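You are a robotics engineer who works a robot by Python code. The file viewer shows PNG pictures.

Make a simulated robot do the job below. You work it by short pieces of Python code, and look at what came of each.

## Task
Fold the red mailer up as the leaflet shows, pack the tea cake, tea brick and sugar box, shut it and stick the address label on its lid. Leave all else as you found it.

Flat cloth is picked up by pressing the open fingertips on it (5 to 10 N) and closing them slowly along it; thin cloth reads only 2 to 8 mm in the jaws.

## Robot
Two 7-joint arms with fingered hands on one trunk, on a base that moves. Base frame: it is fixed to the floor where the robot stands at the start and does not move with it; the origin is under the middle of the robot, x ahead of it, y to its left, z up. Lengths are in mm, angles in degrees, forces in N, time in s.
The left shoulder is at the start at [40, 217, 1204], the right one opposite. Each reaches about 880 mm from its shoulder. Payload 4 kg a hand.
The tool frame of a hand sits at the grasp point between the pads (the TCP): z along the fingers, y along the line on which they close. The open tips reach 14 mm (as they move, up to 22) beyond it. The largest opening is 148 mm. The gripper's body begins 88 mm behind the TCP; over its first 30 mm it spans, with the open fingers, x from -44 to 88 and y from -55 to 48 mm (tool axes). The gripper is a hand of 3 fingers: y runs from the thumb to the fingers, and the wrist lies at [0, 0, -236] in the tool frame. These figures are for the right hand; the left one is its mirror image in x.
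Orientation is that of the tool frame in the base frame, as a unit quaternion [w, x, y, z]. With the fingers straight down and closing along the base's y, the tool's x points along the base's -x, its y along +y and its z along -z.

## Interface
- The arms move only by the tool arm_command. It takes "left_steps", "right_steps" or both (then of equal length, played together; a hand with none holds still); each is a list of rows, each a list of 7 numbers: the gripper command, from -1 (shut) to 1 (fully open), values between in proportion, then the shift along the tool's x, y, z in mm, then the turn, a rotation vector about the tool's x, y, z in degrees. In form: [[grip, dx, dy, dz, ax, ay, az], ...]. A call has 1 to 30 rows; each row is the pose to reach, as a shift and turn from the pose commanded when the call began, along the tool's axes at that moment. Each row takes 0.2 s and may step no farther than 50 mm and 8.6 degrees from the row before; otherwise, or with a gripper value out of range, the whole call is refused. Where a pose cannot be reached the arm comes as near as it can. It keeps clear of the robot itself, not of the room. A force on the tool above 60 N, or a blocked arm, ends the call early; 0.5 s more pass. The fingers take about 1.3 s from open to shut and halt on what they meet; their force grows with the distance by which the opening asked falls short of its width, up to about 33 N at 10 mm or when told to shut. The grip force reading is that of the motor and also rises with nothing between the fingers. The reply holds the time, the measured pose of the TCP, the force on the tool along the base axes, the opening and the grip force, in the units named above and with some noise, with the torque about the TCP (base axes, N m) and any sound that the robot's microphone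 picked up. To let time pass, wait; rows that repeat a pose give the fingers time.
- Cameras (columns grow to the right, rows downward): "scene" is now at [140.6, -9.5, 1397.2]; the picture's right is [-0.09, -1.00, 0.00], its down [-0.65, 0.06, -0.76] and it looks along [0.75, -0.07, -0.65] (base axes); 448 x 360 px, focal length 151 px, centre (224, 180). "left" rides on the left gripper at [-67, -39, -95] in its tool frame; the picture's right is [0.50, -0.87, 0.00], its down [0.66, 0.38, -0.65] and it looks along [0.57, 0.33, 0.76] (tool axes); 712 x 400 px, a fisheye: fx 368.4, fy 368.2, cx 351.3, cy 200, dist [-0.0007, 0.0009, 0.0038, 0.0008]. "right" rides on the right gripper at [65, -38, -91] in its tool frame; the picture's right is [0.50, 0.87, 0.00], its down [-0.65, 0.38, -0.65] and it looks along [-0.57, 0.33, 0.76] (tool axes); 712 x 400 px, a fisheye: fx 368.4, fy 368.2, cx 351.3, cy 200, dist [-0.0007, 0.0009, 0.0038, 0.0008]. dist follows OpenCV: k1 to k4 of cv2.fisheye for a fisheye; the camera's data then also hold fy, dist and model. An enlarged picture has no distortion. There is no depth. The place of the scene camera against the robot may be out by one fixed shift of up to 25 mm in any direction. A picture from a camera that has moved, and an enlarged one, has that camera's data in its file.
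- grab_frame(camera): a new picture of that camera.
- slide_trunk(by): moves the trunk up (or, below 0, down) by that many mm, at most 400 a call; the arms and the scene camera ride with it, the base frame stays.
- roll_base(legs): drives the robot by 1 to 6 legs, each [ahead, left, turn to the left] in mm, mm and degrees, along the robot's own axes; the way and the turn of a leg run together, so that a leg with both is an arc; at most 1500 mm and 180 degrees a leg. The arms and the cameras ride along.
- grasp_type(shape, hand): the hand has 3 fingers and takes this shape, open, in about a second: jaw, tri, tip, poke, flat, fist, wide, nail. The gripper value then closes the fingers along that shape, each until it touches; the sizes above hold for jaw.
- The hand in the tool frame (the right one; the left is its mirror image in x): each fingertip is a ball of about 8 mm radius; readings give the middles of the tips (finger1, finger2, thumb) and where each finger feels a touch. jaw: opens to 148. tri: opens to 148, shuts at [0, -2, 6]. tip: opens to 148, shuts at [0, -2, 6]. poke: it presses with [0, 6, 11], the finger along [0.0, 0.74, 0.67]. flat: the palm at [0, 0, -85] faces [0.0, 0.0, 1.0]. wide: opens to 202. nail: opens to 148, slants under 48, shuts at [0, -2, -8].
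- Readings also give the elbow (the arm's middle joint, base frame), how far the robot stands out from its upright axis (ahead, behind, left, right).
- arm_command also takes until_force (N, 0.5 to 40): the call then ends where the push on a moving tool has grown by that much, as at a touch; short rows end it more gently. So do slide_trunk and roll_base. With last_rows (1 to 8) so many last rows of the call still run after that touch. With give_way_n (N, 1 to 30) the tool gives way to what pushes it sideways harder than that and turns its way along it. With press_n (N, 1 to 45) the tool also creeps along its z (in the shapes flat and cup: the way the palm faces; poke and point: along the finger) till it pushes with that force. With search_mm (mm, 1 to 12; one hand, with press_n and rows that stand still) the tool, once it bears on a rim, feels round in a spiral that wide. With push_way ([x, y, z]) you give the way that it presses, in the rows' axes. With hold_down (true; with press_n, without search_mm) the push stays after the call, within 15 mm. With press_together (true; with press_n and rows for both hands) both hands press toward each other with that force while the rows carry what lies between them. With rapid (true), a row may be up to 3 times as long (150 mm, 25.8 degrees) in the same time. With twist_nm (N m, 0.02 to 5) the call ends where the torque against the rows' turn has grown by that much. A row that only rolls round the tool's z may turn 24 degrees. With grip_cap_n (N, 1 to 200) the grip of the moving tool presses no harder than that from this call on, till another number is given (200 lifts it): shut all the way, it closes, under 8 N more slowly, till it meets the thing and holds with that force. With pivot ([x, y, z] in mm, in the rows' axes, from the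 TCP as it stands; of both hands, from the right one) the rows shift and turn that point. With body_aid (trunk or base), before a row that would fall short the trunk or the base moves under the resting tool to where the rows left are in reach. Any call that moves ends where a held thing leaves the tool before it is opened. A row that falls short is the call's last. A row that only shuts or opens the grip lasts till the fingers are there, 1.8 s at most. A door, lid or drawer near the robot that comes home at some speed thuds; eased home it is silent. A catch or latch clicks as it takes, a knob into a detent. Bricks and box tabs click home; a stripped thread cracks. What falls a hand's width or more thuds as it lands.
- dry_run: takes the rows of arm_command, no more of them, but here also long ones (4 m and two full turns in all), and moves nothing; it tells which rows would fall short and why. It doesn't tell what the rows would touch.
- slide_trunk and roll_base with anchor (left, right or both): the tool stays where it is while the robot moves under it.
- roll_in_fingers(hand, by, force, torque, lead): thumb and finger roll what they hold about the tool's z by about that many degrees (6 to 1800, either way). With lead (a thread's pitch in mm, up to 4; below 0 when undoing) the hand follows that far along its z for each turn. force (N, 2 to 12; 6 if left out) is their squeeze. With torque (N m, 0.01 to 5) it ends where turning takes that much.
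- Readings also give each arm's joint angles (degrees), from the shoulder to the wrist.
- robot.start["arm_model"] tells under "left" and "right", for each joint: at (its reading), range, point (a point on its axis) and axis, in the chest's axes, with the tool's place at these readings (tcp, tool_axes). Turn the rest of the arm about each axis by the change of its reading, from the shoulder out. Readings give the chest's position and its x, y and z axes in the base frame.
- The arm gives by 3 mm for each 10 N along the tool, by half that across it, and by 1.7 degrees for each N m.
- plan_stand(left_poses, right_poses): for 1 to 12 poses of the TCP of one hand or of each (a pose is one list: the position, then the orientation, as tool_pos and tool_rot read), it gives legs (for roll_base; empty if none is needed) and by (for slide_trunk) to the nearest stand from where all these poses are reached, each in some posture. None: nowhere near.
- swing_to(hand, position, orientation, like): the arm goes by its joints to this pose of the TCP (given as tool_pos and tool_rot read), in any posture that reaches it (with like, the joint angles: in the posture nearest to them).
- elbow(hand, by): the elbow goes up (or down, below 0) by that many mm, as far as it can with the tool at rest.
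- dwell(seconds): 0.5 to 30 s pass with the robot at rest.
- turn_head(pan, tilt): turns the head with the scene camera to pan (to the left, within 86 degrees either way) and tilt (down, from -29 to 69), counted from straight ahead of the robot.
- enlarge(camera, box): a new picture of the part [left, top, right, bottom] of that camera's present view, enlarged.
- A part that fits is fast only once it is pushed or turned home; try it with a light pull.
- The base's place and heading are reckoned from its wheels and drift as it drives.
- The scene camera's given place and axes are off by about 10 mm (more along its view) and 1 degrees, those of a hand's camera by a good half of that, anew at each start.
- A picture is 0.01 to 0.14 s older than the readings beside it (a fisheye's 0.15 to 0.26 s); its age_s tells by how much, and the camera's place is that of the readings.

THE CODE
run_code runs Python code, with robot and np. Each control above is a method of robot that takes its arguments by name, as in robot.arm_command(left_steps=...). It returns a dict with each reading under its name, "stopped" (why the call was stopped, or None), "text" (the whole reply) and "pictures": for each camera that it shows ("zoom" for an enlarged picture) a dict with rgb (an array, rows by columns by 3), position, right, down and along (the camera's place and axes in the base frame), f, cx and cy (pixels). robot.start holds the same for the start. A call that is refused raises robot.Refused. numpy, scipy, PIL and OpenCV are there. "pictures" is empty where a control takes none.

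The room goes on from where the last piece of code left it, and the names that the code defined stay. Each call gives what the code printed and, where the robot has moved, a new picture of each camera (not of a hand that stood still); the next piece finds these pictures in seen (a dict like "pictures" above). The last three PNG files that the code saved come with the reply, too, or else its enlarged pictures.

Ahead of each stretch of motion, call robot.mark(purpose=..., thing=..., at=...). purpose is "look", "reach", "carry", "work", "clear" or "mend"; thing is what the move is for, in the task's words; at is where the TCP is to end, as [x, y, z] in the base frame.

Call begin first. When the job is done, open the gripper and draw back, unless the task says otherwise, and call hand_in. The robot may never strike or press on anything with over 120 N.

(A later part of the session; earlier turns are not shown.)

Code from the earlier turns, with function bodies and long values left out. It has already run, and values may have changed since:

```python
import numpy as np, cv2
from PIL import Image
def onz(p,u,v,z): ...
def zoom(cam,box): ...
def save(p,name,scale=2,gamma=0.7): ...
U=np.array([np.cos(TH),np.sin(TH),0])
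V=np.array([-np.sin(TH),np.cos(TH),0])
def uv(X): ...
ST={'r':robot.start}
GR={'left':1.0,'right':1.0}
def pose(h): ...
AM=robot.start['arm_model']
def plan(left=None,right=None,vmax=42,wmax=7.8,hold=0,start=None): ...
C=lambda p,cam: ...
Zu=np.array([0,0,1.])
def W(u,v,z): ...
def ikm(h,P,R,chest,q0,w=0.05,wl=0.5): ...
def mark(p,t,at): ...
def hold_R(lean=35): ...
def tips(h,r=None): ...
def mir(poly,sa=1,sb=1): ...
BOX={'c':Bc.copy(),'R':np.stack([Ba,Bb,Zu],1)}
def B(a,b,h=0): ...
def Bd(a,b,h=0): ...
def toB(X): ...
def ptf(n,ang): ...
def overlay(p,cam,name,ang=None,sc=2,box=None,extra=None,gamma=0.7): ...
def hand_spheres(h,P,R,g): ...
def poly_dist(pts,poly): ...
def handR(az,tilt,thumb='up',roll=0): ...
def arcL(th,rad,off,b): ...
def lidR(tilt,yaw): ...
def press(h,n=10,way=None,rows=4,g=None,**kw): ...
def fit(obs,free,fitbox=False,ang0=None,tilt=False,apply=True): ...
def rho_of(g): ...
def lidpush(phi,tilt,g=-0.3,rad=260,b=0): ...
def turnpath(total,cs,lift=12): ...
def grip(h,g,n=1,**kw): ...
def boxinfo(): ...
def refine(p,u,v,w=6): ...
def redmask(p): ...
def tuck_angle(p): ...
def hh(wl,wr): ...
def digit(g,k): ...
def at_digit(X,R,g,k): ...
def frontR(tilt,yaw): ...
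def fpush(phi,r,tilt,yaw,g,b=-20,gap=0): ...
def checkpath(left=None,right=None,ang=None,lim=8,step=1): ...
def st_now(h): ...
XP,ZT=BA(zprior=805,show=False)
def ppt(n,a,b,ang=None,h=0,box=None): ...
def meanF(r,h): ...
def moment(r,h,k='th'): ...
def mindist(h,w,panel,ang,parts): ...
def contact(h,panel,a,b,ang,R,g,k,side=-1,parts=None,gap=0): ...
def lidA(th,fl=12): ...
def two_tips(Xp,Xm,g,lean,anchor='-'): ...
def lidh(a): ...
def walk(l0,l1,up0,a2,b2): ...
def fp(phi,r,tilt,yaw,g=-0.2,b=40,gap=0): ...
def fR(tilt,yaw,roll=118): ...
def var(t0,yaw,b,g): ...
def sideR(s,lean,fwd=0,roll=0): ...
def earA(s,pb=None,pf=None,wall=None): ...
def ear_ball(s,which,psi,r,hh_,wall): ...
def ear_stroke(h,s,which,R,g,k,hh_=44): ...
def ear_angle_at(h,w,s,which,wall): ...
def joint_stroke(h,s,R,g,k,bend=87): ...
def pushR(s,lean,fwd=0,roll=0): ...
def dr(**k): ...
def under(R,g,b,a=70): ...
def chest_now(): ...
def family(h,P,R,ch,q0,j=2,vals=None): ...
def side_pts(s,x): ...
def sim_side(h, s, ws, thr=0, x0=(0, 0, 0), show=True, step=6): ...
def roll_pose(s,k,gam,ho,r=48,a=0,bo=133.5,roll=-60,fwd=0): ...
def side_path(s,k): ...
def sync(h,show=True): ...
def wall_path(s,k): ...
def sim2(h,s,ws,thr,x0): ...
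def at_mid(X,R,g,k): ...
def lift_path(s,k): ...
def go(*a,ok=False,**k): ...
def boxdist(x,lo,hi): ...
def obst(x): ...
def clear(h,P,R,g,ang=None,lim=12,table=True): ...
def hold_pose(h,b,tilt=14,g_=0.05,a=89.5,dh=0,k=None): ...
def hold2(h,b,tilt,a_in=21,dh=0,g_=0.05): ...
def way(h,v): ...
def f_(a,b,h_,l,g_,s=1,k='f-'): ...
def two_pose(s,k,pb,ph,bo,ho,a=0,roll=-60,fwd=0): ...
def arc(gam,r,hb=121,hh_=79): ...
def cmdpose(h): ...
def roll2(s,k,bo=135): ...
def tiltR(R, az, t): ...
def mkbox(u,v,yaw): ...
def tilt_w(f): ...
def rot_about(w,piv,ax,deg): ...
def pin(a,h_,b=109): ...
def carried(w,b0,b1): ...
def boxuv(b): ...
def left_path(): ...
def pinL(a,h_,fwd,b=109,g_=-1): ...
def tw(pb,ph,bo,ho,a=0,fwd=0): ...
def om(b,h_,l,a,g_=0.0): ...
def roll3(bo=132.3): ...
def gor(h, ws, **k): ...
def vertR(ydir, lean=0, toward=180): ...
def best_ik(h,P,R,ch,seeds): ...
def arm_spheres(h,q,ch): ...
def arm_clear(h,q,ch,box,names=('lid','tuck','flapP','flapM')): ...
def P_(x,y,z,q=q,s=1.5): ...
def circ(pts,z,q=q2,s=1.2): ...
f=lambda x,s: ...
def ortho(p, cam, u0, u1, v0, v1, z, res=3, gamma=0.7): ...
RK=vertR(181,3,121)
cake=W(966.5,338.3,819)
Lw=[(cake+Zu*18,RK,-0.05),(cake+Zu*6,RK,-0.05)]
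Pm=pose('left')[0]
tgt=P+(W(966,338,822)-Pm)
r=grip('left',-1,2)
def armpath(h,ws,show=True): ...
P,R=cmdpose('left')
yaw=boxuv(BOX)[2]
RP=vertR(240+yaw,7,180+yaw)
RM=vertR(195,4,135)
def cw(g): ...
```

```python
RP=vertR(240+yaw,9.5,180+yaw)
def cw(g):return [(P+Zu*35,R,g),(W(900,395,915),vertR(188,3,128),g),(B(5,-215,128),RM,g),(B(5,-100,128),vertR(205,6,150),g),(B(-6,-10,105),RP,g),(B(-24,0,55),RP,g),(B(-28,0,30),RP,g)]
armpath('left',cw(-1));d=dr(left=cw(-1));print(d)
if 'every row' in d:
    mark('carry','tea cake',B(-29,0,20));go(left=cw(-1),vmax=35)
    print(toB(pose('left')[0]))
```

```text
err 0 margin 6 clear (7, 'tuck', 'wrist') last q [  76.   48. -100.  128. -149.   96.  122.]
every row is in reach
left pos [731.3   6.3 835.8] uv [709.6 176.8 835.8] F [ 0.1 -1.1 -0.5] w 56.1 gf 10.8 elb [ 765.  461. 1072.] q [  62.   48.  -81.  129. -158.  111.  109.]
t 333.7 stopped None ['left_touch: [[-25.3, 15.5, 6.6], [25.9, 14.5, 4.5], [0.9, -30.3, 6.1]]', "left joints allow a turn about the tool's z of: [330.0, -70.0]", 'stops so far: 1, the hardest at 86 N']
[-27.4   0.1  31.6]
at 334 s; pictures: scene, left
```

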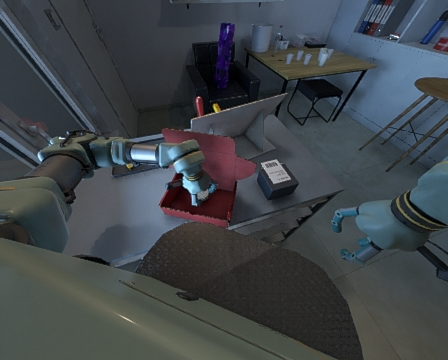

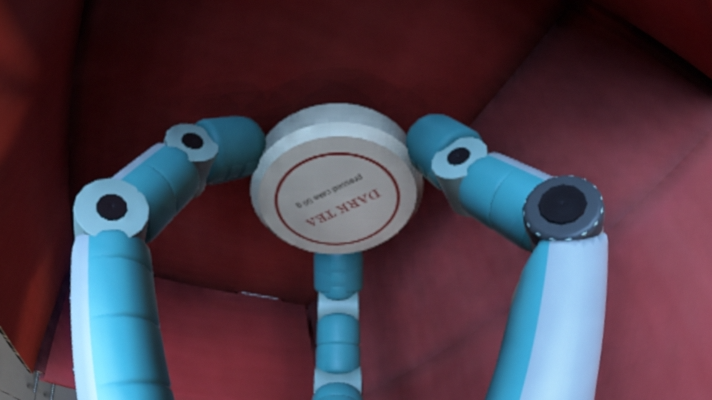

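```python
r=go(left=[(B(-30,0,14),RP,-1)],vmax=3.5,until_force=1.8)
print(toB(pose('left')[0]),[toB(t).round(1) for t in tips('left')],r['left_touch'])
sync('left');P,R=cmdpose('left')
mark('clear','tea cake',P+Zu*100)
r=go(left=[(P+Zu*1,R,-0.07)],hold=2,ok=True)
print([toB(t).round(1) for t in tips('left')],r.get('left_touch'))
```

```text
left pos [733.9   7.3 822.9] uv [711.9 178.4 822.9] F [-1.  -0.6 -0.2] w 56.0 gf 11.1 elb [ 764.  468. 1068.] q [  60.   48.  -82.  128. -159.  110.  109.]
t 335.4 stopped stopped in row 5 (left hand): the force on the tool changed by as much as was asked; the commanded pose now lies on the row's line, as far along as the tool got ['left_touch: [[-25.6, 14.7, 4.3], [26.5, 15.6, 4.6], [1.0, -31.7, 6.4]]', "left joints allow a turn about the tool's z of: [330.0, -70.0]", 'stops so far: 1, the hardest at 86 N', "stopped in row 5 (left hand): the force on the tool changed by as much as was asked; the commanded pose now lies on the row's line, as far along as the tool got"]
[-28.6  -2.4  18.7] [array([ 4.8, -2.8,  8.2]), array([-47.3,  27.7,  16.1]), array([-47.1, -33.3,  15.8])] [[-25.6, 14.7, 4.3], [26.5, 15.6, 4.6], [1.0, -31.7, 6.4]]
sync left [-0. -0. -0.]
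left pos [732.8   5.8 825. ] uv [711.2 176.7 825. ] F [ 0.8 -0.7  1.4] w 68.0 gf 0.0 elb [ 764.  464. 1066.] q [  60.   48.  -81.  128. -159.  110.  109.]
t 336.6 stopped None ['left_mean force: [0.45, 0.01, 0.48]', 'left_touch: [[-35.9, 18.2, 14.9], -, -]', 'right_mean force: [0.15, -0.13, -0.09]', "left joints allow a turn about the tool's z of: [330.0, -70.0]", 'stops so far: 1, the hardest at 86 N']
[array([ 9.8, -1. ,  7.8]), array([-51.3,  36.9,  17.9]), array([-51. , -36.4,  18.5])] [[-35.9, 18.2, 14.9], None, None]
at 337 s; pictures: scene, left
```

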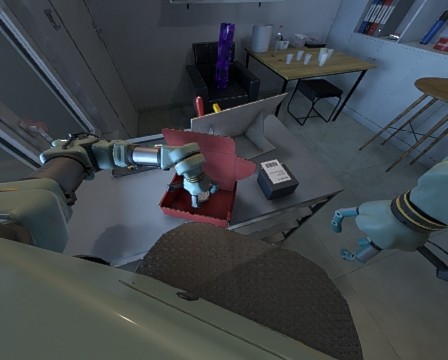

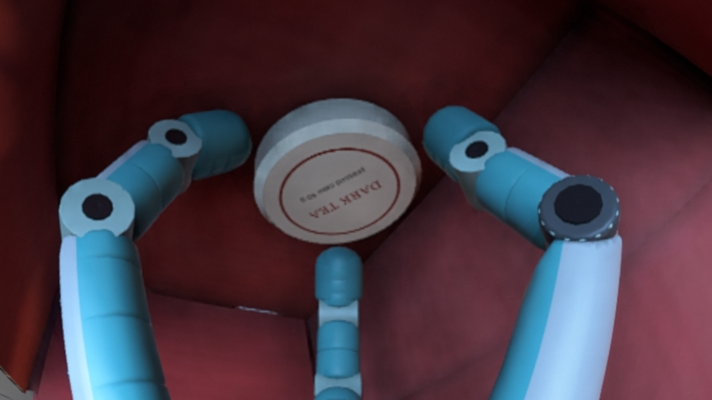

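```python
P,R=cmdpose('left');print(toB(P))
R2=vertR(240+yaw,13,180+yaw);g=-0.07
tipf=B(9.8-11,-1,10.5);P2=tipf-R2@digit(g,'f-');print(toB(P2),[toB(P2+R2@digit(g,k)) for k in ('f-','f+','th')])
brick=W(1057.5,335,819);RB=vertR(166.5,1,166.5);PBk=brick+RB[:,1]*11.8
Lw=[(P2,R2,g),(P2+Bd(8,0,30),R2,g),(B(-6,-10,110),RP,g),(B(5,-100,125),vertR(205,6,150),g),(B(5,-215,125),RM,g),(W(920,400,915),vertR(180,3,150),0.2),(PBk+Zu*40,RB,0.3)]
checkpath(Lw);armpath('left',Lw);d=dr(left=Lw);print(d)
```

```text
[-28.6  -2.4  19.7]
[-41.2  -1.   25.9] [array([-1.2, -1. , 10.5]), array([-63.2,  35.7,  24.8]), array([-63.2, -37.7,  24.8])]
28 steps
   (0, ['l:base+:f2tip=2', 'l:TABLE:f2tip=5'])
   (27, ['l:TRAY:f1tip=22'])
err 0 margin 6 clear (9, 'tuck', 'wrist') last q [  82.   47.  -99.   40. -109.   91.  -12.]
every row is in reach
at 337 s; pictures: scene
```

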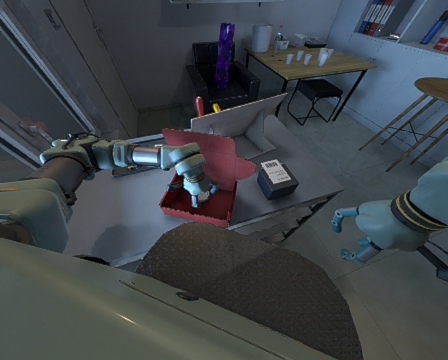

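```python
mark('carry','tea cake',P2);r=go(left=Lw[:1],vmax=5,hold=1);pk=robot.grab_frame(camera='left')['pictures']['left']
print([toB(t).round(1) for t in tips('left')])
mark('reach','tea brick',PBk);r=go(left=Lw[1:],vmax=38,hold=1)
pb=robot.grab_frame(camera='left')['pictures']['left']
Image.fromarray(np.hstack([ortho(pb,'left',990,1130,265,405,z,4) for z in (805,819)])).save('a.png');save(pk,'b.png',1)
zs=zoom('scene',[145,115,275,240]);overlay(zs,'scene','c.png',sc=2,extra=[B(-39,-1,18)])
```

```text
left pos [741.5  -3.2 830.7] uv [721.8 170.  830.7] F [ 0.1 -0.3  0.5] w 69.1 gf 0.0 elb [ 764.  459. 1067.] q [  61.   48.  -82.  128. -162.  110.  110.]
t 338.0 stopped None ["left joints allow a turn about the tool's z of: [330.0, -60.0]", 'stops so far: 1, the hardest at 86 N']
[array([-1.8,  0.3, 10.5]), array([-64.1,  37.3,  24.8]), array([-63.3, -35.9,  25.4])]
left pos [1095.    84.6  858.1] uv [1045.   337.9  858.1] F [-0.7 -0.5  1.2] w 94.9 gf 0.1 elb [ 787.  454. 1134.] q [  76.   49.  -80.   44. -126.   98.  -13.]
t 343.1 stopped None ["left joints allow a turn about the tool's z of: [160.0, -190.0]", 'stops so far: 1, the hardest at 86 N']
at 343 s; pictures: scene, left, a.png, b.png, c.png
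```

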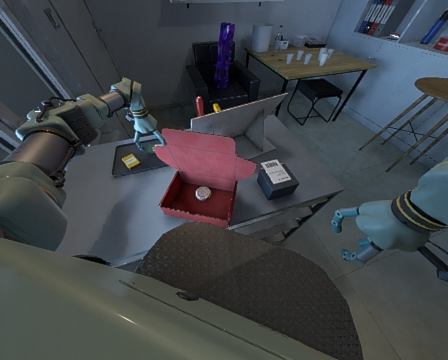

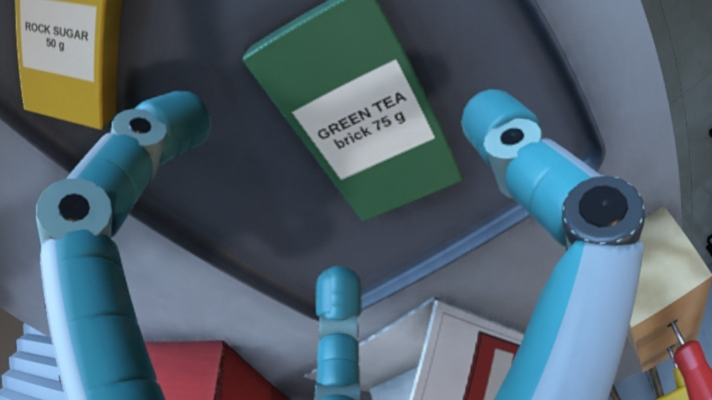

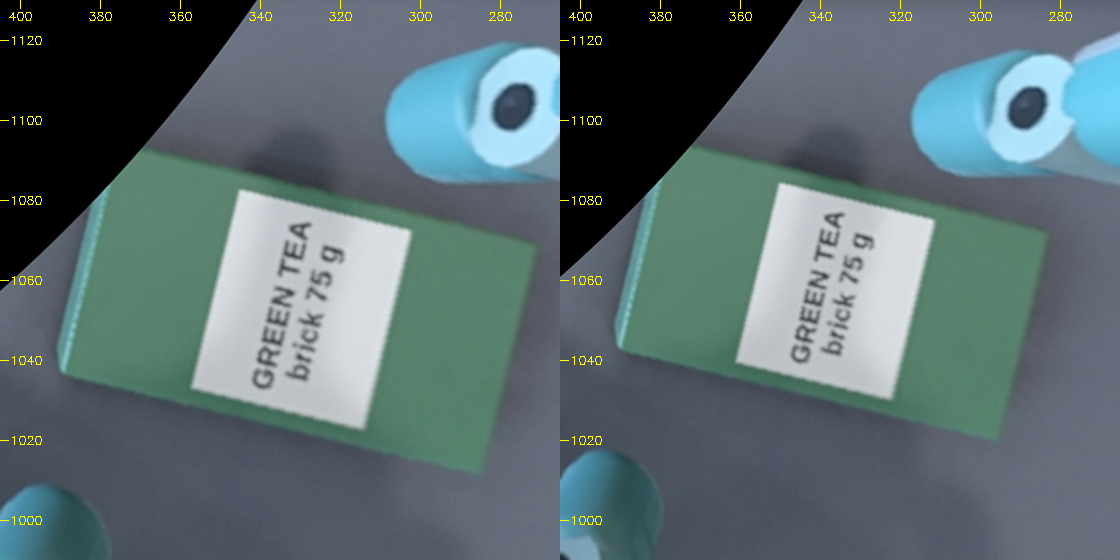

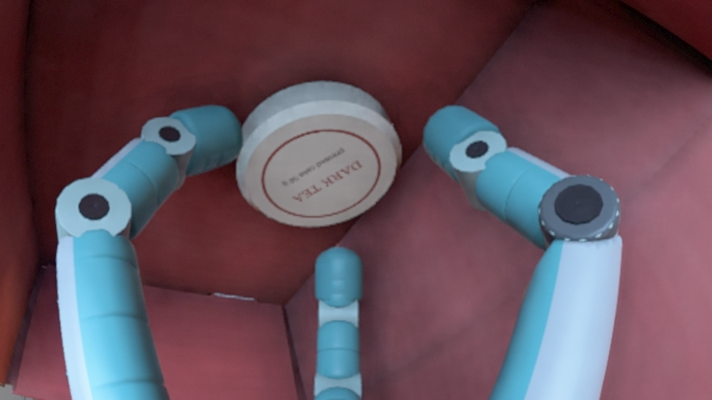

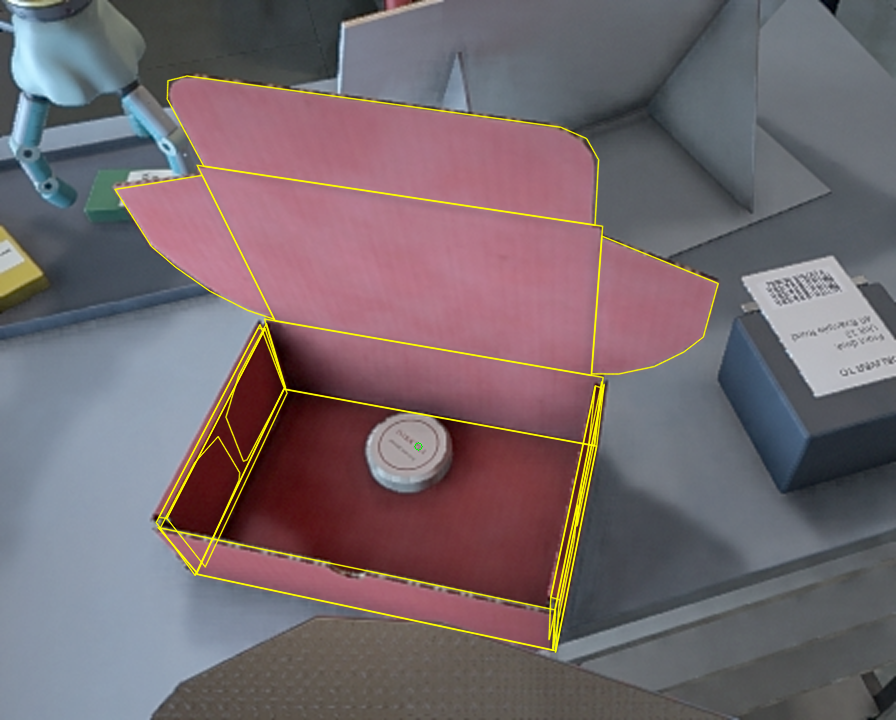

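```python
brick=W(1057.3,336.3,819);RB=vertR(166.2,0.5,166.2);PBk=brick+RB[:,1]*12
go(left=[(PBk+Zu*18,RB,0.25),(PBk+Zu*6,RB,0.25)],vmax=14)
P=pose('left')[0];off=PBk+Zu*6-P;off[2]=0;print('off',off)
r=go(left=[(PBk+off*0.7-Zu*3,RB,0.25)],vmax=3,until_force=1.8)
print([uv(t).round(1) for t in tips('left')],r.get('left_touch'))
```

```text
left pos [1094.3   86.6  822.4] uv [1043.8  339.7  822.4] F [ 0.5 -0.2  0.1] w 92.2 gf 0.0 elb [ 785.  439. 1115.] q [  73.   46.  -80.   38. -124.   94.  -15.]
t 344.1 stopped None ["left joints allow a turn about the tool's z of: [160.0, -200.0]", 'stops so far: 1, the hardest at 86 N']
off [ 1.6 -0.9  0. ]
left pos [1095.7   86.2  818.4] uv [1045.3  339.6  818.4] F [-0.2  0.3  0.3] w 92.2 gf 0.0 elb [ 783.  436. 1118.] q [  72.   45.  -80.   36. -124.   94.  -16.]
t 345.5 stopped stopped in row 4 (left hand): the force on the tool changed by as much as was asked; the commanded pose now lies on the row's line, as far along as the tool got ["left joints allow a turn about the tool's z of: [160.0, -200.0]", 'stops so far: 1, the hardest at 86 N', "stopped in row 4 (left hand): the force on the tool changed by as much as was asked; the commanded pose now lies on the row's line, as far along as the tool got"]
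[array([1030.1,  391.5,  812.2]), array([1008.5,  300. ,  812.8]), array([1097.6,  327. ,  812.9])] None
at 346 s; pictures: scene, left
```

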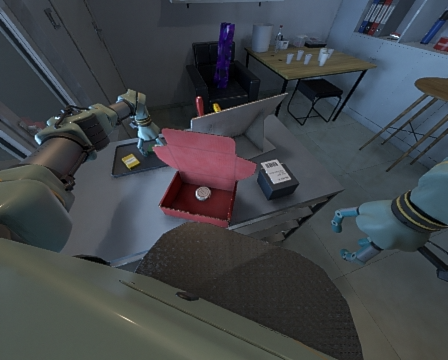

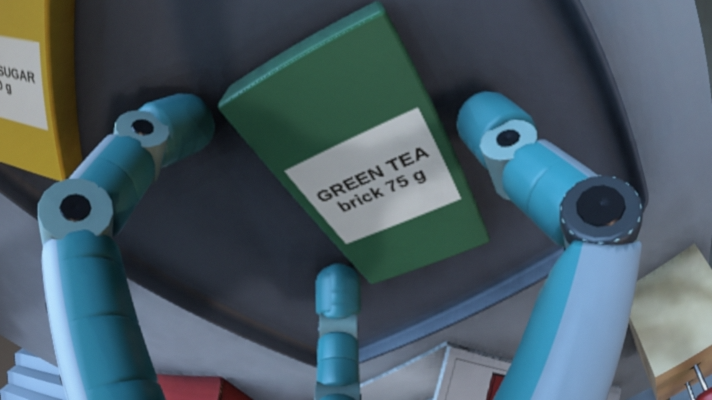

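```python
sync('left');P,R=cmdpose('left')
r=go(left=[(P+Zu*0.4+RB[:,1]*-0.8,RB,0.1)])
r=grip('left',-1,1,grip_cap_n=12);r=grip('left',-1,2)
print([uv(t).round(1) for t in tips('left')],r['left_touch'])
```

```text
sync left [-0. -0.  0.]
left pos [1095.6   85.9  818.6] uv [1045.3  339.3  818.6] F [ 0.1 -0.3 -0.8] w 73.5 gf 0.1 elb [ 784.  441. 1115.] q [  72.   46.  -79.   37. -124.   93.  -15.]
t 346.3 stopped None ['left_touch: [[-36.7, 15.1, 5.6], [36.1, 15.2, 4.8], [0.6, -39.3, 4.2]]', "left joints allow a turn about the tool's z of: [160.0, -200.0]", 'stops so far: 1, the hardest at 86 N']
left pos [1095.8   85.9  818.5] uv [1045.5  339.3  818.5] F [ 0.4 -0.9 -1.1] w 69.8 gf 12.2 elb [ 784.  441. 1115.] q [  72.   46.  -79.   37. -124.   93.  -15.]
t 347.6 stopped None ['left_mean force: [-0.15, 0.07, 0.26]', 'left_touch: [[-33.0, 16.6, 5.1], [32.5, 16.5, 5.4], [-0.6, -38.4, 5.7]]', 'right_mean force: [-0.1, 0.09, 0.13]', "left joints allow a turn about the tool's z of: [160.0, -200.0]", 'stops so far: 1, the hardest at 86 N']
left pos [1095.6   85.7  818.8] uv [1045.3  339.1  818.8] F [ 0.  -0.1  0.7] w 66.5 gf 12.2 elb [ 784.  441. 1115.] q [  72.   46.  -79.   37. -124.   93.  -15.]
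t 348.2 stopped None ['left_mean force: [-0.03, -0.14, 0.33]', 'left_touch: [[-29.2, 14.5, 5.2], [28.4, 14.8, 4.8], [-0.3, -39.4, 5.5]]', 'right_mean force: [-0.07, -0.1, 0.08]', "left joints allow a turn about the tool's z of: [160.0, -200.0]", 'stops so far: 1, the hardest at 86 N']
[array([1033. ,  372. ,  812.5]), array([1018.6,  316.3,  814. ]), array([1089. ,  328.1,  813.4])] [[-29.2, 14.5, 5.2], [28.4, 14.8, 4.8], [-0.3, -39.4, 5.5]]
at 348 s; pictures: scene, left
```

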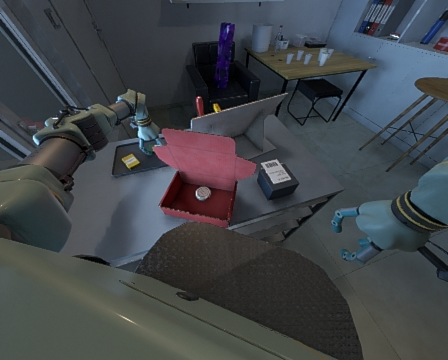

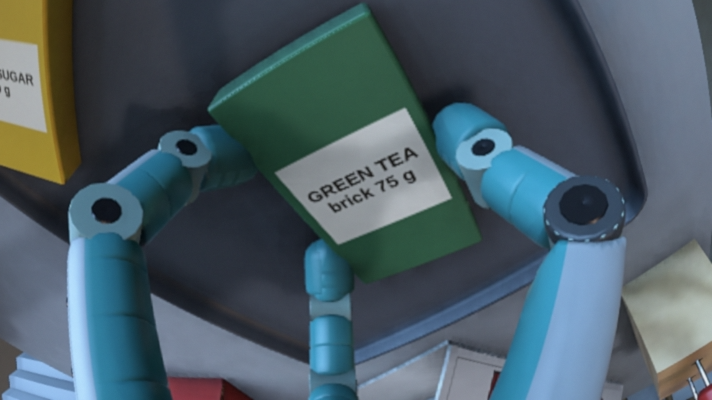

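```python
P,R=cmdpose('left');mark('carry','tea brick',B(35,-50,16))
r=go(left=[(P+Zu*12,R,-1),(P+Zu*40+U*-15+V*8,R,-1)],vmax=14)
print(r['left_fingertips'],r['left_touch'])
pb2=robot.grab_frame(camera='left')['pictures']['left'];Pn=uv(pose('left')[0])
Image.fromarray(ortho(pb2,'left',Pn[0]-60,Pn[0]+80,Pn[1]-70,Pn[1]+70,Pn[2],4)).save('a.png')
```

```text
left pos [1082.9   97.3  859.7] uv [1030.3  347.4  859.7] F [-0.5 -0.4 -1.8] w 64.8 gf 11.4 elb [ 779.  483. 1138.] q [  76.   53.  -81.   52. -125.   98.  -10.]
t 349.6 stopped None ['left_touch: [[-25.7, 16.1, 3.7], [24.5, 14.1, 4.4], [-0.3, -40.5, 6.3]]', "left joints allow a turn about the tool's z of: [160.0, -190.0]", 'stops so far: 1, the hardest at 86 N']
[[-26.7, 20.5, 3.7], [23.7, 20.5, 3.7], [0.1, -45.0, 5.9]] [[-25.7, 16.1, 3.7], [24.5, 14.1, 4.4], [-0.3, -40.5, 6.3]]
at 350 s; pictures: scene, left, a.png
```

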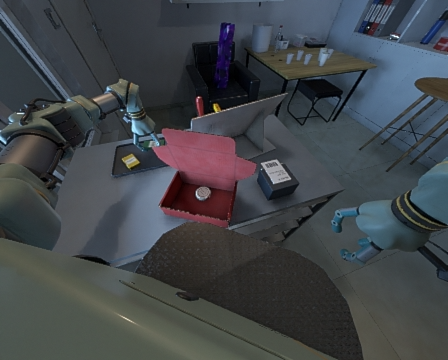

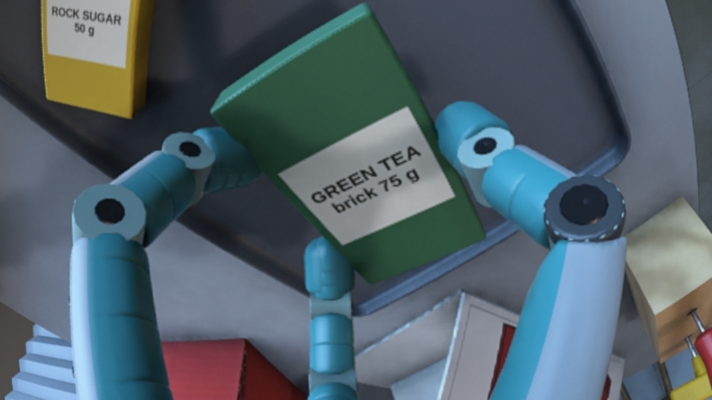

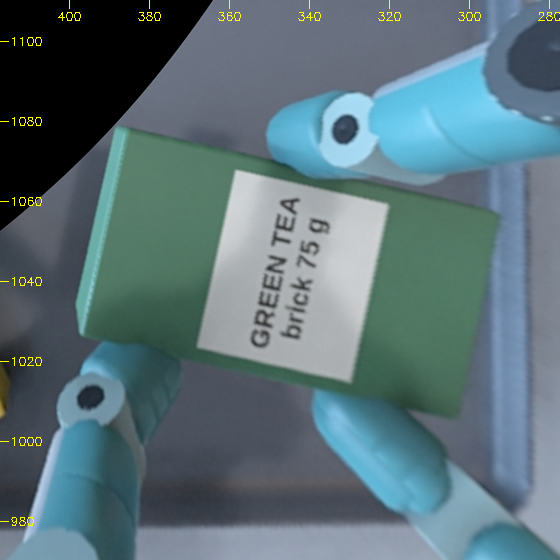

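```python
RQ=vertR(180+yaw,0.5,180+yaw)
def cw(g):return [(W(920,400,915),vertR(160,1,160),g),(B(25,-215,122),RQ,g),(B(33,-90,122),RQ,g),(B(34,-48,105),RQ,g),(B(34,-48,30),RQ,g)]
GR['left']=-0.03;checkpath(cw(-0.03),lim=8);GR['left']=-1
armpath('left',cw(-1));d=dr(left=cw(-1));print(d)
if 'every row' in d:
    go(left=cw(-1)[:4],vmax=35);print(toB(pose('left')[0]),ST['r']['left_fingertips'])
    overlay(robot.grab_frame(camera='left')['pictures']['left'],'left','a.png',sc=1.5)
```

```text
23 steps
   (22, ['l:front+:f11=7', 'l:front+:f21=7', 'l:spineM+:f21=7', 'l:innerM-:f21=5'])
err 0 margin 5 clear (28, 'tuck', 'wrist') last q [  65.   57.  -88.  134. -146.  104.   51.]
every row is in reach
left pos [718.6  84.4 905.8] uv [679.  249.8 905.8] F [ 0.8 -0.3 -0.6] w 65.0 gf 11.7 elb [ 769.  515. 1135.] q [  72.   58.  -80.  140. -139.  114.   48.]
t 353.8 stopped None ['left_touch: [[-26.5, 12.7, 4.6], [25.4, 11.5, 4.4], [0.4, -42.1, 6.5]]', "left joints allow a turn about the tool's z of: [250.0, -150.0]", 'stops so far: 1, the hardest at 86 N']
[ 35.5 -48.  101.6] [[-26.4, 18.2, 4.0], [26.5, 17.3, 3.9], [0.3, -46.3, 6.5]]
at 354 s; pictures: scene, left, a.png
```

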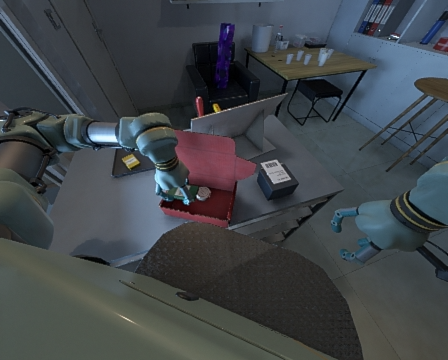

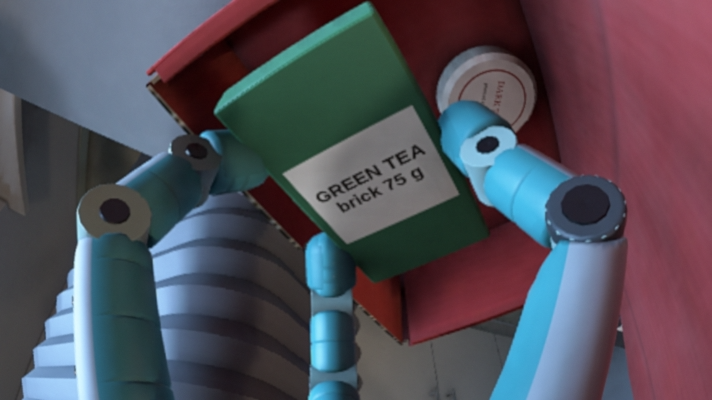

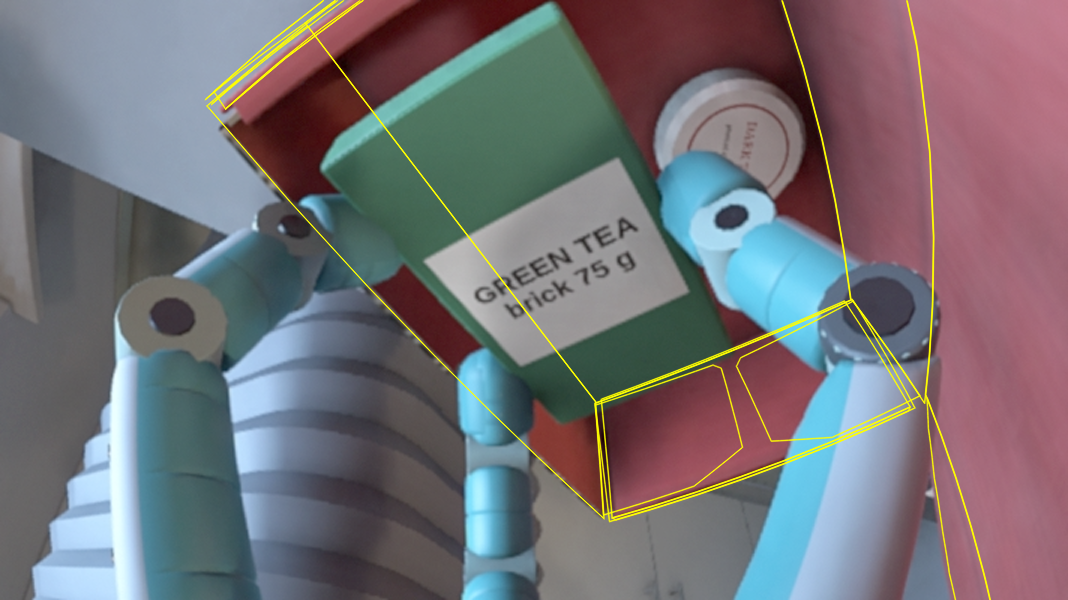

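```python
pq=seen['left'];q=C(pq,'left')
def PB(x,y,h,q=q,s=1.5):return toB(onz(q,(x+.5)/s-.5,(y+.5)/s-.5,ZT+h)).round(1)
print('left wall outer top',PB(222,108,78),PB(340,8,78),'inner top',PB(246,122,78),PB(410,3,78),'front top',PB(224,128,75),PB(280,196,75),PB(440,365,75),PB(600,516,75),'right inner top',PB(614,515,78),PB(780,460,78),'right floor',PB(598,402,0),PB(815,312,0))
print('cake',PB(738,148,18))
```

```text
left wall outer top [  74.6 -117.    78. ] [  35.6 -117.8   78. ] inner top [  71.9 -110.3   78. ] [  22.6 -110.1   78. ] front top [  80.2 -112.7   75. ] [ 80.9 -89.   75. ] [ 80.8 -14.4  75. ] [ 80.3 114.6  75. ] right inner top [ 72.2 111.8  78. ] [ -9.2 112.3  78. ] right floor [ 76.4 122.2   0. ] [-55.7 119.3   0. ]
cake [-37.3  -6.   18. ]
at 354 s; pictures: none, as the robot has not moved
```

```python
go(left=[(B(36.5,-45,75),RQ,-1),(B(36.5,-45,27),RQ,-1)],vmax=20)
print(toB(pose('left')[0]),ST['r']['left_fingertips'])
r=go(left=[(B(36.5,-45,10),RQ,-1)],vmax=4,until_force=1.8)
print(toB(pose('left')[0]),[toB(t).round(1) for t in tips('left')],r.get('left_touch'))
```

```text
left pos [715.2  84.6 829.2] uv [675.7 249.2 829.2] F [-0.2 -0.1  0.1] w 65.0 gf 11.3 elb [ 760.  517. 1094.] q [  62.   57.  -85.  135. -148.  106.   51.]
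t 355.2 stopped None ['left_touch: [[-25.4, 12.8, 3.7], [26.3, 11.6, 4.2], [0.2, -42.3, 6.2]]', "left joints allow a turn about the tool's z of: [260.0, -140.0]", 'stops so far: 1, the hardest at 86 N']
[ 38.1 -45.8  25. ] [[-26.4, 18.2, 4.0], [26.5, 17.3, 3.9], [0.3, -46.3, 6.5]]
left pos [715.9  82.  819.3] uv [677.  246.9 819.3] F [-0.5  1.3  0. ] w 64.9 gf 12.2 elb [ 759.  519. 1085.] q [  60.   57.  -85.  134. -150.  105.   51.]
t 356.7 stopped stopped in row 5 (left hand): the force on the tool changed by as much as was asked; the commanded pose now lies on the row's line, as far along as the tool got ['left_touch: [[-26.0, 13.5, 3.6], [26.0, 12.3, 4.0], [0.0, -42.7, 5.4]]', "left joints allow a turn about the tool's z of: [260.0, -140.0]", 'stops so far: 1, the hardest at 86 N', "stopped in row 5 (left hand): the force on the tool changed by as much as was asked; the commanded pose now lies on the row's line, as far along as the tool got"]
[ 35.8 -44.4  15.1] [array([ 53.9, -70.8,  10.8]), array([ 53.1, -17.9,  11. ]), array([-10.6, -44. ,   9.1])] [[-26.0, 13.5, 3.6], [26.0, 12.3, 4.0], [0.0, -42.7, 5.4]]
at 357 s; pictures: scene, left
```

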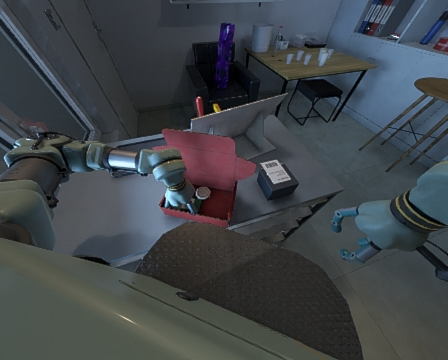

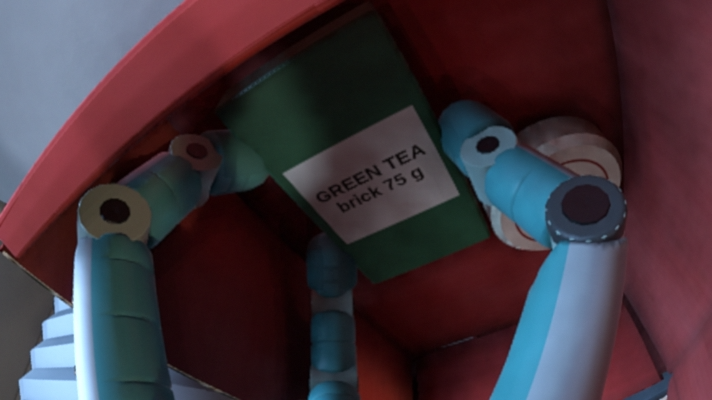

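```python
sync('left');P,R=cmdpose('left');g=0.16
sugar=W(997.7,464,819);RS=vertR(117.6,0.5,117.6);PS=sugar+RS[:,1]*11.5
Lw=[(P+Bd(-1,0,25),R,g),(B(32,-48,108),RQ,g),(B(25,-100,122),RQ,g),(B(20,-215,122),vertR(143),g),(W(920,460,900),vertR(125),0.22),(PS+Zu*38,RS,0.22)]
checkpath([(P,R,g)]+Lw);armpath('left',Lw);d=dr(left=Lw);print(d)
if 'every row' in d:
    mark('clear','tea brick',Lw[1][0]);r=go(left=[(P+Zu*1,R,g)],hold=2,ok=True);print(r['left_fingertips'],r.get('left_touch'))
    mark('reach','sugar box',PS);r=go(left=Lw,vmax=36,hold=1)
    pb=robot.grab_frame(camera='left')['pictures']['left']
    Image.fromarray(ortho(pb,'left',920,1070,390,540,819,4)).save('a.png')
    zs=zoom('scene',[145,115,275,240]);overlay(zs,'scene','c.png',sc=2)
```

```text
sync left [-0.  0.  0.]
25 steps
   (0, ['l:base+:f1tip=1', 'l:base+:f2tip=1', 'l:base+:thtip=2', 'l:front+:f11=3', 'l:front+:f21=3', 'l:innerM-:f21=7', 'l:TABLE:f2tip=3'])
   (1, ['l:front+:f11=4', 'l:front+:f21=4', 'l:innerM-:f21=7'])
   (2, ['l:front+:f11=6', 'l:front+:f21=6', 'l:innerM-:f21=8'])
   (24, ['l:TRAY:f1tip=21'])
err 0 margin 6 clear (28, 'tuck', 'wrist') last q [  73.   70.  -85.   64. -117.   92.  -60.]
every row is in reach
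left pos [716.8  84.1 820.4] uv [677.4 249.1 820.4] F [-0.1 -0.8  0. ] w 88.0 gf 0.0 elb [ 760.  515. 1086.] q [  60.   57.  -85.  134. -149.  105.   51.]
t 357.9 stopped None ['left_mean force: [-0.03, -0.01, -0.2]', 'left_touch: [[-66.6, 33.2, -45.9], -, -]', 'right_mean force: [-0.14, 0.01, -0.02]', "left joints allow a turn about the tool's z of: [260.0, -140.0]", 'stops so far: 1, the hardest at 86 N']
[[-42.1, 26.0, 6.5], [42.4, 25.5, 5.6], [-0.1, -54.6, 6.3]] [[-66.6, 33.2, -45.9], None, None]
left pos [1075.2  229.9  858.7] uv [991.8 474.5 858.7] F [0.2 0.5 1.1] w 88.2 gf 0.1 elb [ 737.  590. 1155.] q [  72.   72.  -84.   66. -119.   93.  -59.]
t 362.7 stopped None ["left joints allow a turn about the tool's z of: [110.0, -240.0]", 'stops so far: 1, the hardest at 86 N']
at 363 s; pictures: scene, left, a.png, c.png
```

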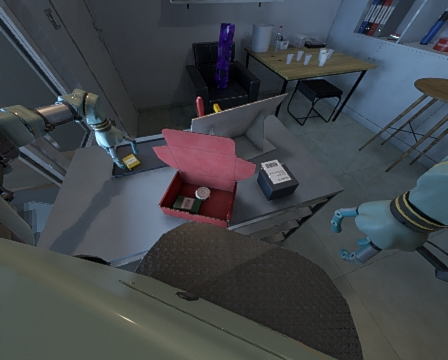

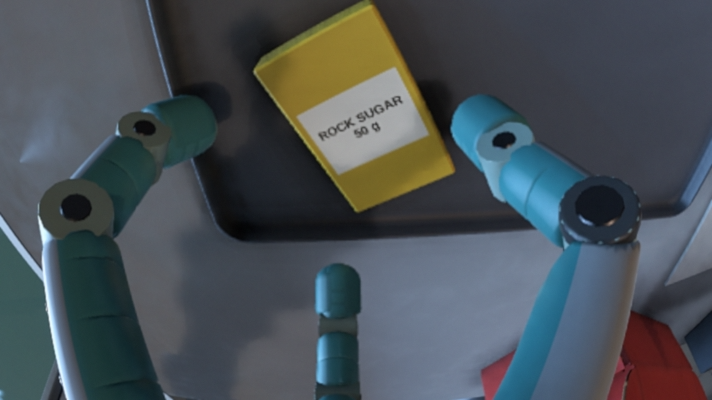

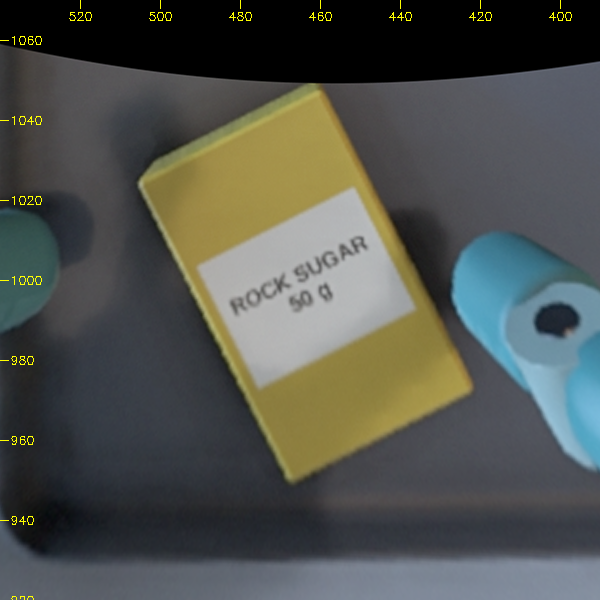

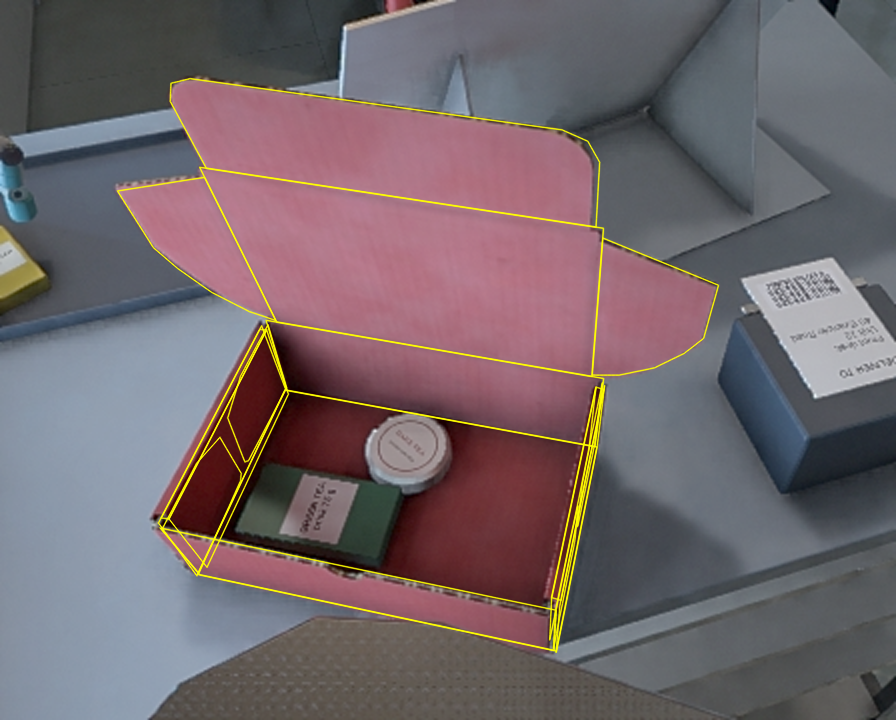

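```python
sugar=W(998.5,463.8,819);RS=vertR(117,0.3,117);PS=sugar+RS[:,1]*12
go(left=[(PS+Zu*18,RS,0.15),(PS+Zu*6,RS,0.15)],vmax=14)
P=pose('left')[0];off=PS+Zu*6-P;off[2]=0;print('off',off)
r=go(left=[(PS+off*0.7-Zu*3,RS,0.15)],vmax=3,until_force=1.8)
print([uv(t).round(1) for t in tips('left')],r.get('left_touch'))
```

```text
left pos [1077.   230.7  825.7] uv [993.4 475.7 825.7] F [ 0.   1.4 -0.3] w 84.8 gf 0.1 elb [ 741.  584. 1142.] q [  68.   70.  -83.   63. -116.   88.  -59.]
t 363.7 stopped None ["left joints allow a turn about the tool's z of: [110.0, -240.0]", 'stops so far: 1, the hardest at 86 N']
off [-0.6 -1.1  0. ]
left pos [1076.1  228.1  818.2] uv [993.1 473.  818.2] F [0.1 0.1 0.4] w 84.8 gf 0.0 elb [ 738.  581. 1139.] q [  67.   69.  -83.   63. -116.   87.  -59.]
t 365.3 stopped stopped in row 4 (left hand): the force on the tool changed by as much as was asked; the commanded pose now lies on the row's line, as far along as the tool got ["left joints allow a turn about the tool's z of: [110.0, -240.0]", 'stops so far: 1, the hardest at 86 N', "stopped in row 4 (left hand): the force on the tool changed by as much as was asked; the commanded pose now lies on the row's line, as far along as the tool got"]
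[array([1021.3,  516. ,  812.4]), array([943.4, 475.4, 813.7]), array([1015.5,  426.7,  812.9])] None
at 365 s; pictures: scene, left
```

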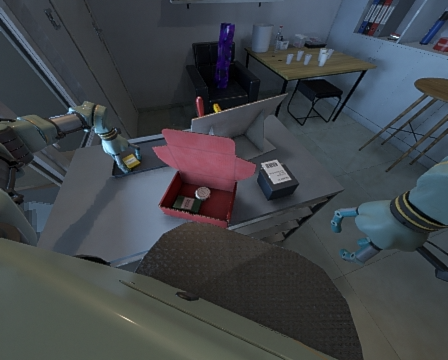

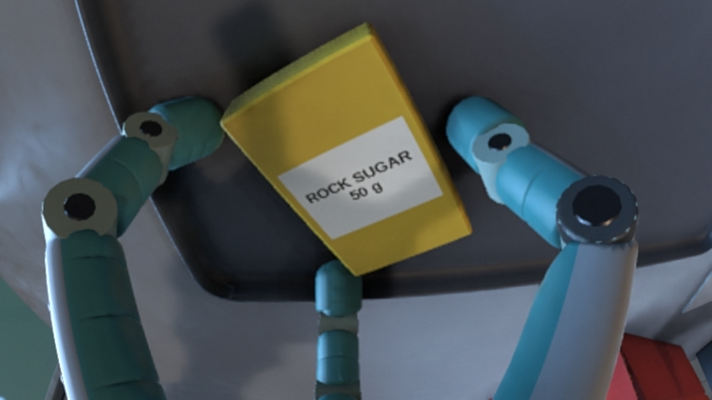

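```python
sync('left');P,R=cmdpose('left')
r=go(left=[(P+Zu*0.5,RS,0.03)])
r=grip('left',-1,1,grip_cap_n=10);r=grip('left',-1,2)
print(r['left_fingertips'],r['left_touch'])
if all(t is not None for t in r['left_touch']):
    P,R=cmdpose('left');mark('carry','sugar box',B(35,49,16))
    r=go(left=[(P+Zu*12,R,-1),(P+Zu*40+U*-15,R,-1)],vmax=14);print(r['left_fingertips'],r['left_touch'])
    pb2=robot.grab_frame(camera='left')['pictures']['left'];Pn=uv(pose('left')[0])
    Image.fromarray(ortho(pb2,'left',Pn[0]-70,Pn[0]+70,Pn[1]-70,Pn[1]+70,Pn[2],4)).save('a.png')
```

```text
sync left [-0.  0.  0.]
left pos [1076.   228.3  818.3] uv [993.  473.2 818.3] F [-0.1  0.4  0.3] w 73.7 gf 0.0 elb [ 738.  581. 1139.] q [  67.   69.  -83.   63. -116.   87.  -59.]
t 366.1 stopped None ["left joints allow a turn about the tool's z of: [110.0, -240.0]", 'stops so far: 1, the hardest at 86 N']
left pos [1075.5  229.1  819.8] uv [992.3 473.8 819.8] F [-0.9 -0.2  1.7] w 69.0 gf 0.1 elb [ 738.  581. 1139.] q [  67.   69.  -83.   63. -116.   87.  -59.]
t 366.6 stopped None ['left_mean force: [-0.18, 0.39, 1.35]', 'left_touch: [[-36.9, 14.9, 5.9], [38.9, 18.5, 12.3], [0.2, -37.2, 5.8]]', 'right_mean force: [0.09, -0.27, 0.1]', "left joints allow a turn about the tool's z of: [110.0, -240.0]", 'stops so far: 1, the hardest at 86 N']
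left pos [1076.1  229.2  818.5] uv [992.9 474.1 818.5] F [-0.5 -0.2 -0.6] w 64.5 gf 9.5 elb [ 738.  581. 1139.] q [  67.   69.  -83.   63. -116.   87.  -59.]
t 367.6 stopped None ['left_mean force: [-0.16, 0.15, 0.56]', 'left_touch: [[-30.3, 13.6, 4.6], [28.0, 14.1, 4.9], [0.4, -38.2, 5.9]]', 'right_mean force: [0.07, -0.09, 0.13]', "left joints allow a turn about the tool's z of: [110.0, -240.0]", 'stops so far: 1, the hardest at 86 N']
[[-29.2, 19.7, 5.6], [27.9, 20.2, 5.1], [-0.5, -43.6, 5.9]] [[-30.3, 13.6, 4.6], [28.0, 14.1, 4.9], [0.4, -38.2, 5.9]]
left pos [1060.6  233.5  859.4] uv [976.8 474.6 859.4] F [-0.4 -0.1 -1.1] w 62.2 gf 9.7 elb [ 731.  602. 1157.] q [  71.   74.  -83.   72. -119.   92.  -57.]
t 368.9 stopped None ['left_touch: [[-25.8, 12.7, 4.2], [24.5, 13.7, 4.2], [-0.1, -38.3, 6.0]]', "left joints allow a turn about the tool's z of: [110.0, -230.0]", 'stops so far: 1, the hardest at 86 N']
[[-26.1, 18.9, 4.4], [25.1, 18.9, 3.8], [-0.3, -44.0, 6.7]] [[-25.8, 12.7, 4.2], [24.5, 13.7, 4.2], [-0.1, -38.3, 6.0]]
at 369 s; pictures: scene, left, a.png
```

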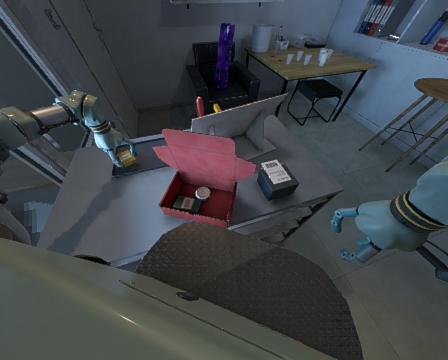

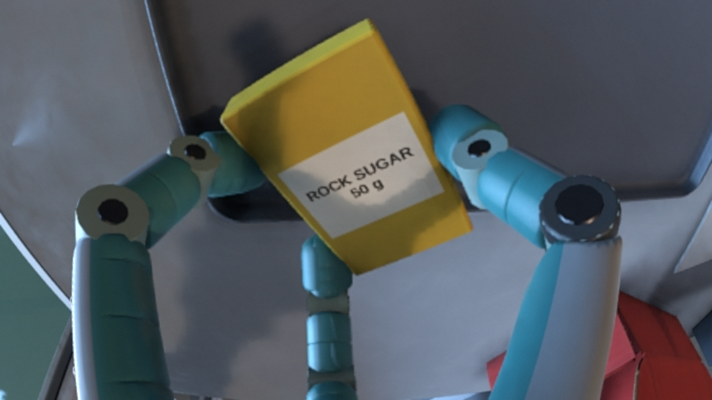

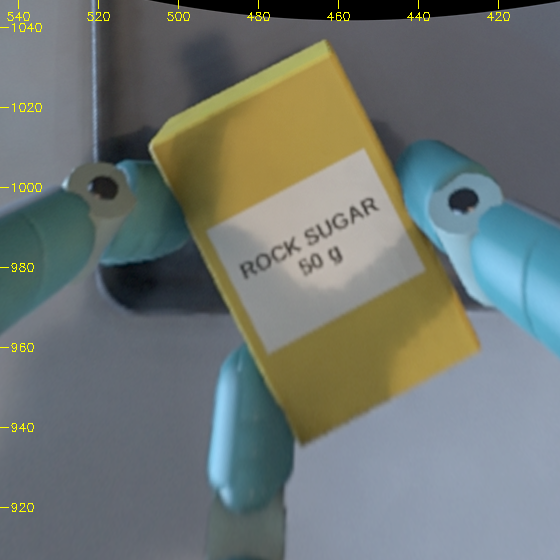

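```python
RQ2=vertR(180+yaw,2,90+yaw)
def cw(g):return [(W(880,440,915),vertR(130),g),(B(25,-215,122),vertR(145),g),(B(33,-90,122),RQ2,g),(B(34,30,120),RQ2,g),(B(35,50,100),RQ2,g),(B(35,50,30),RQ2,g)]
GR['left']=-0.06;checkpath(cw(-0.06),lim=8);GR['left']=-1
armpath('left',cw(-1));d=dr(left=cw(-1));print(d)
if 'every row' in d:
    go(left=cw(-1)[:5],vmax=35);print(toB(pose('left')[0]),ST['r']['left_fingertips'])
    overlay(robot.grab_frame(camera='left')['pictures']['left'],'left','a.png',sc=1.5)
```

```text
26 steps
   (25, ['l:front+:f11=7', 'l:front+:f21=6', 'l:spineP+:f11=7', 'l:innerP-:f11=5'])
err 0 margin 6 clear (27, 'tuck', 'wrist') last q [  68.   41.  -90.  131. -146.  106.   63.]
every row is in reach
left pos [652.4  13.7 903.9] uv [631.2 165.6 903.9] F [ 0.5  0.7 -0.3] w 62.3 gf 9.8 elb [ 786.  409. 1110.] q [  72.   41.  -81.  136. -141.  117.   60.]
t 373.6 stopped None ['left_touch: [[-25.7, 12.1, 4.6], [25.1, 12.8, 4.5], [0.4, -40.1, 6.2]]', "left joints allow a turn about the tool's z of: [270.0, -130.0]", 'stops so far: 1, the hardest at 86 N']
[35.  48.9 99.7] [[-26.2, 18.0, 4.8], [24.8, 17.3, 3.6], [-0.3, -44.9, 6.1]]
at 374 s; pictures: scene, left, a.png
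```

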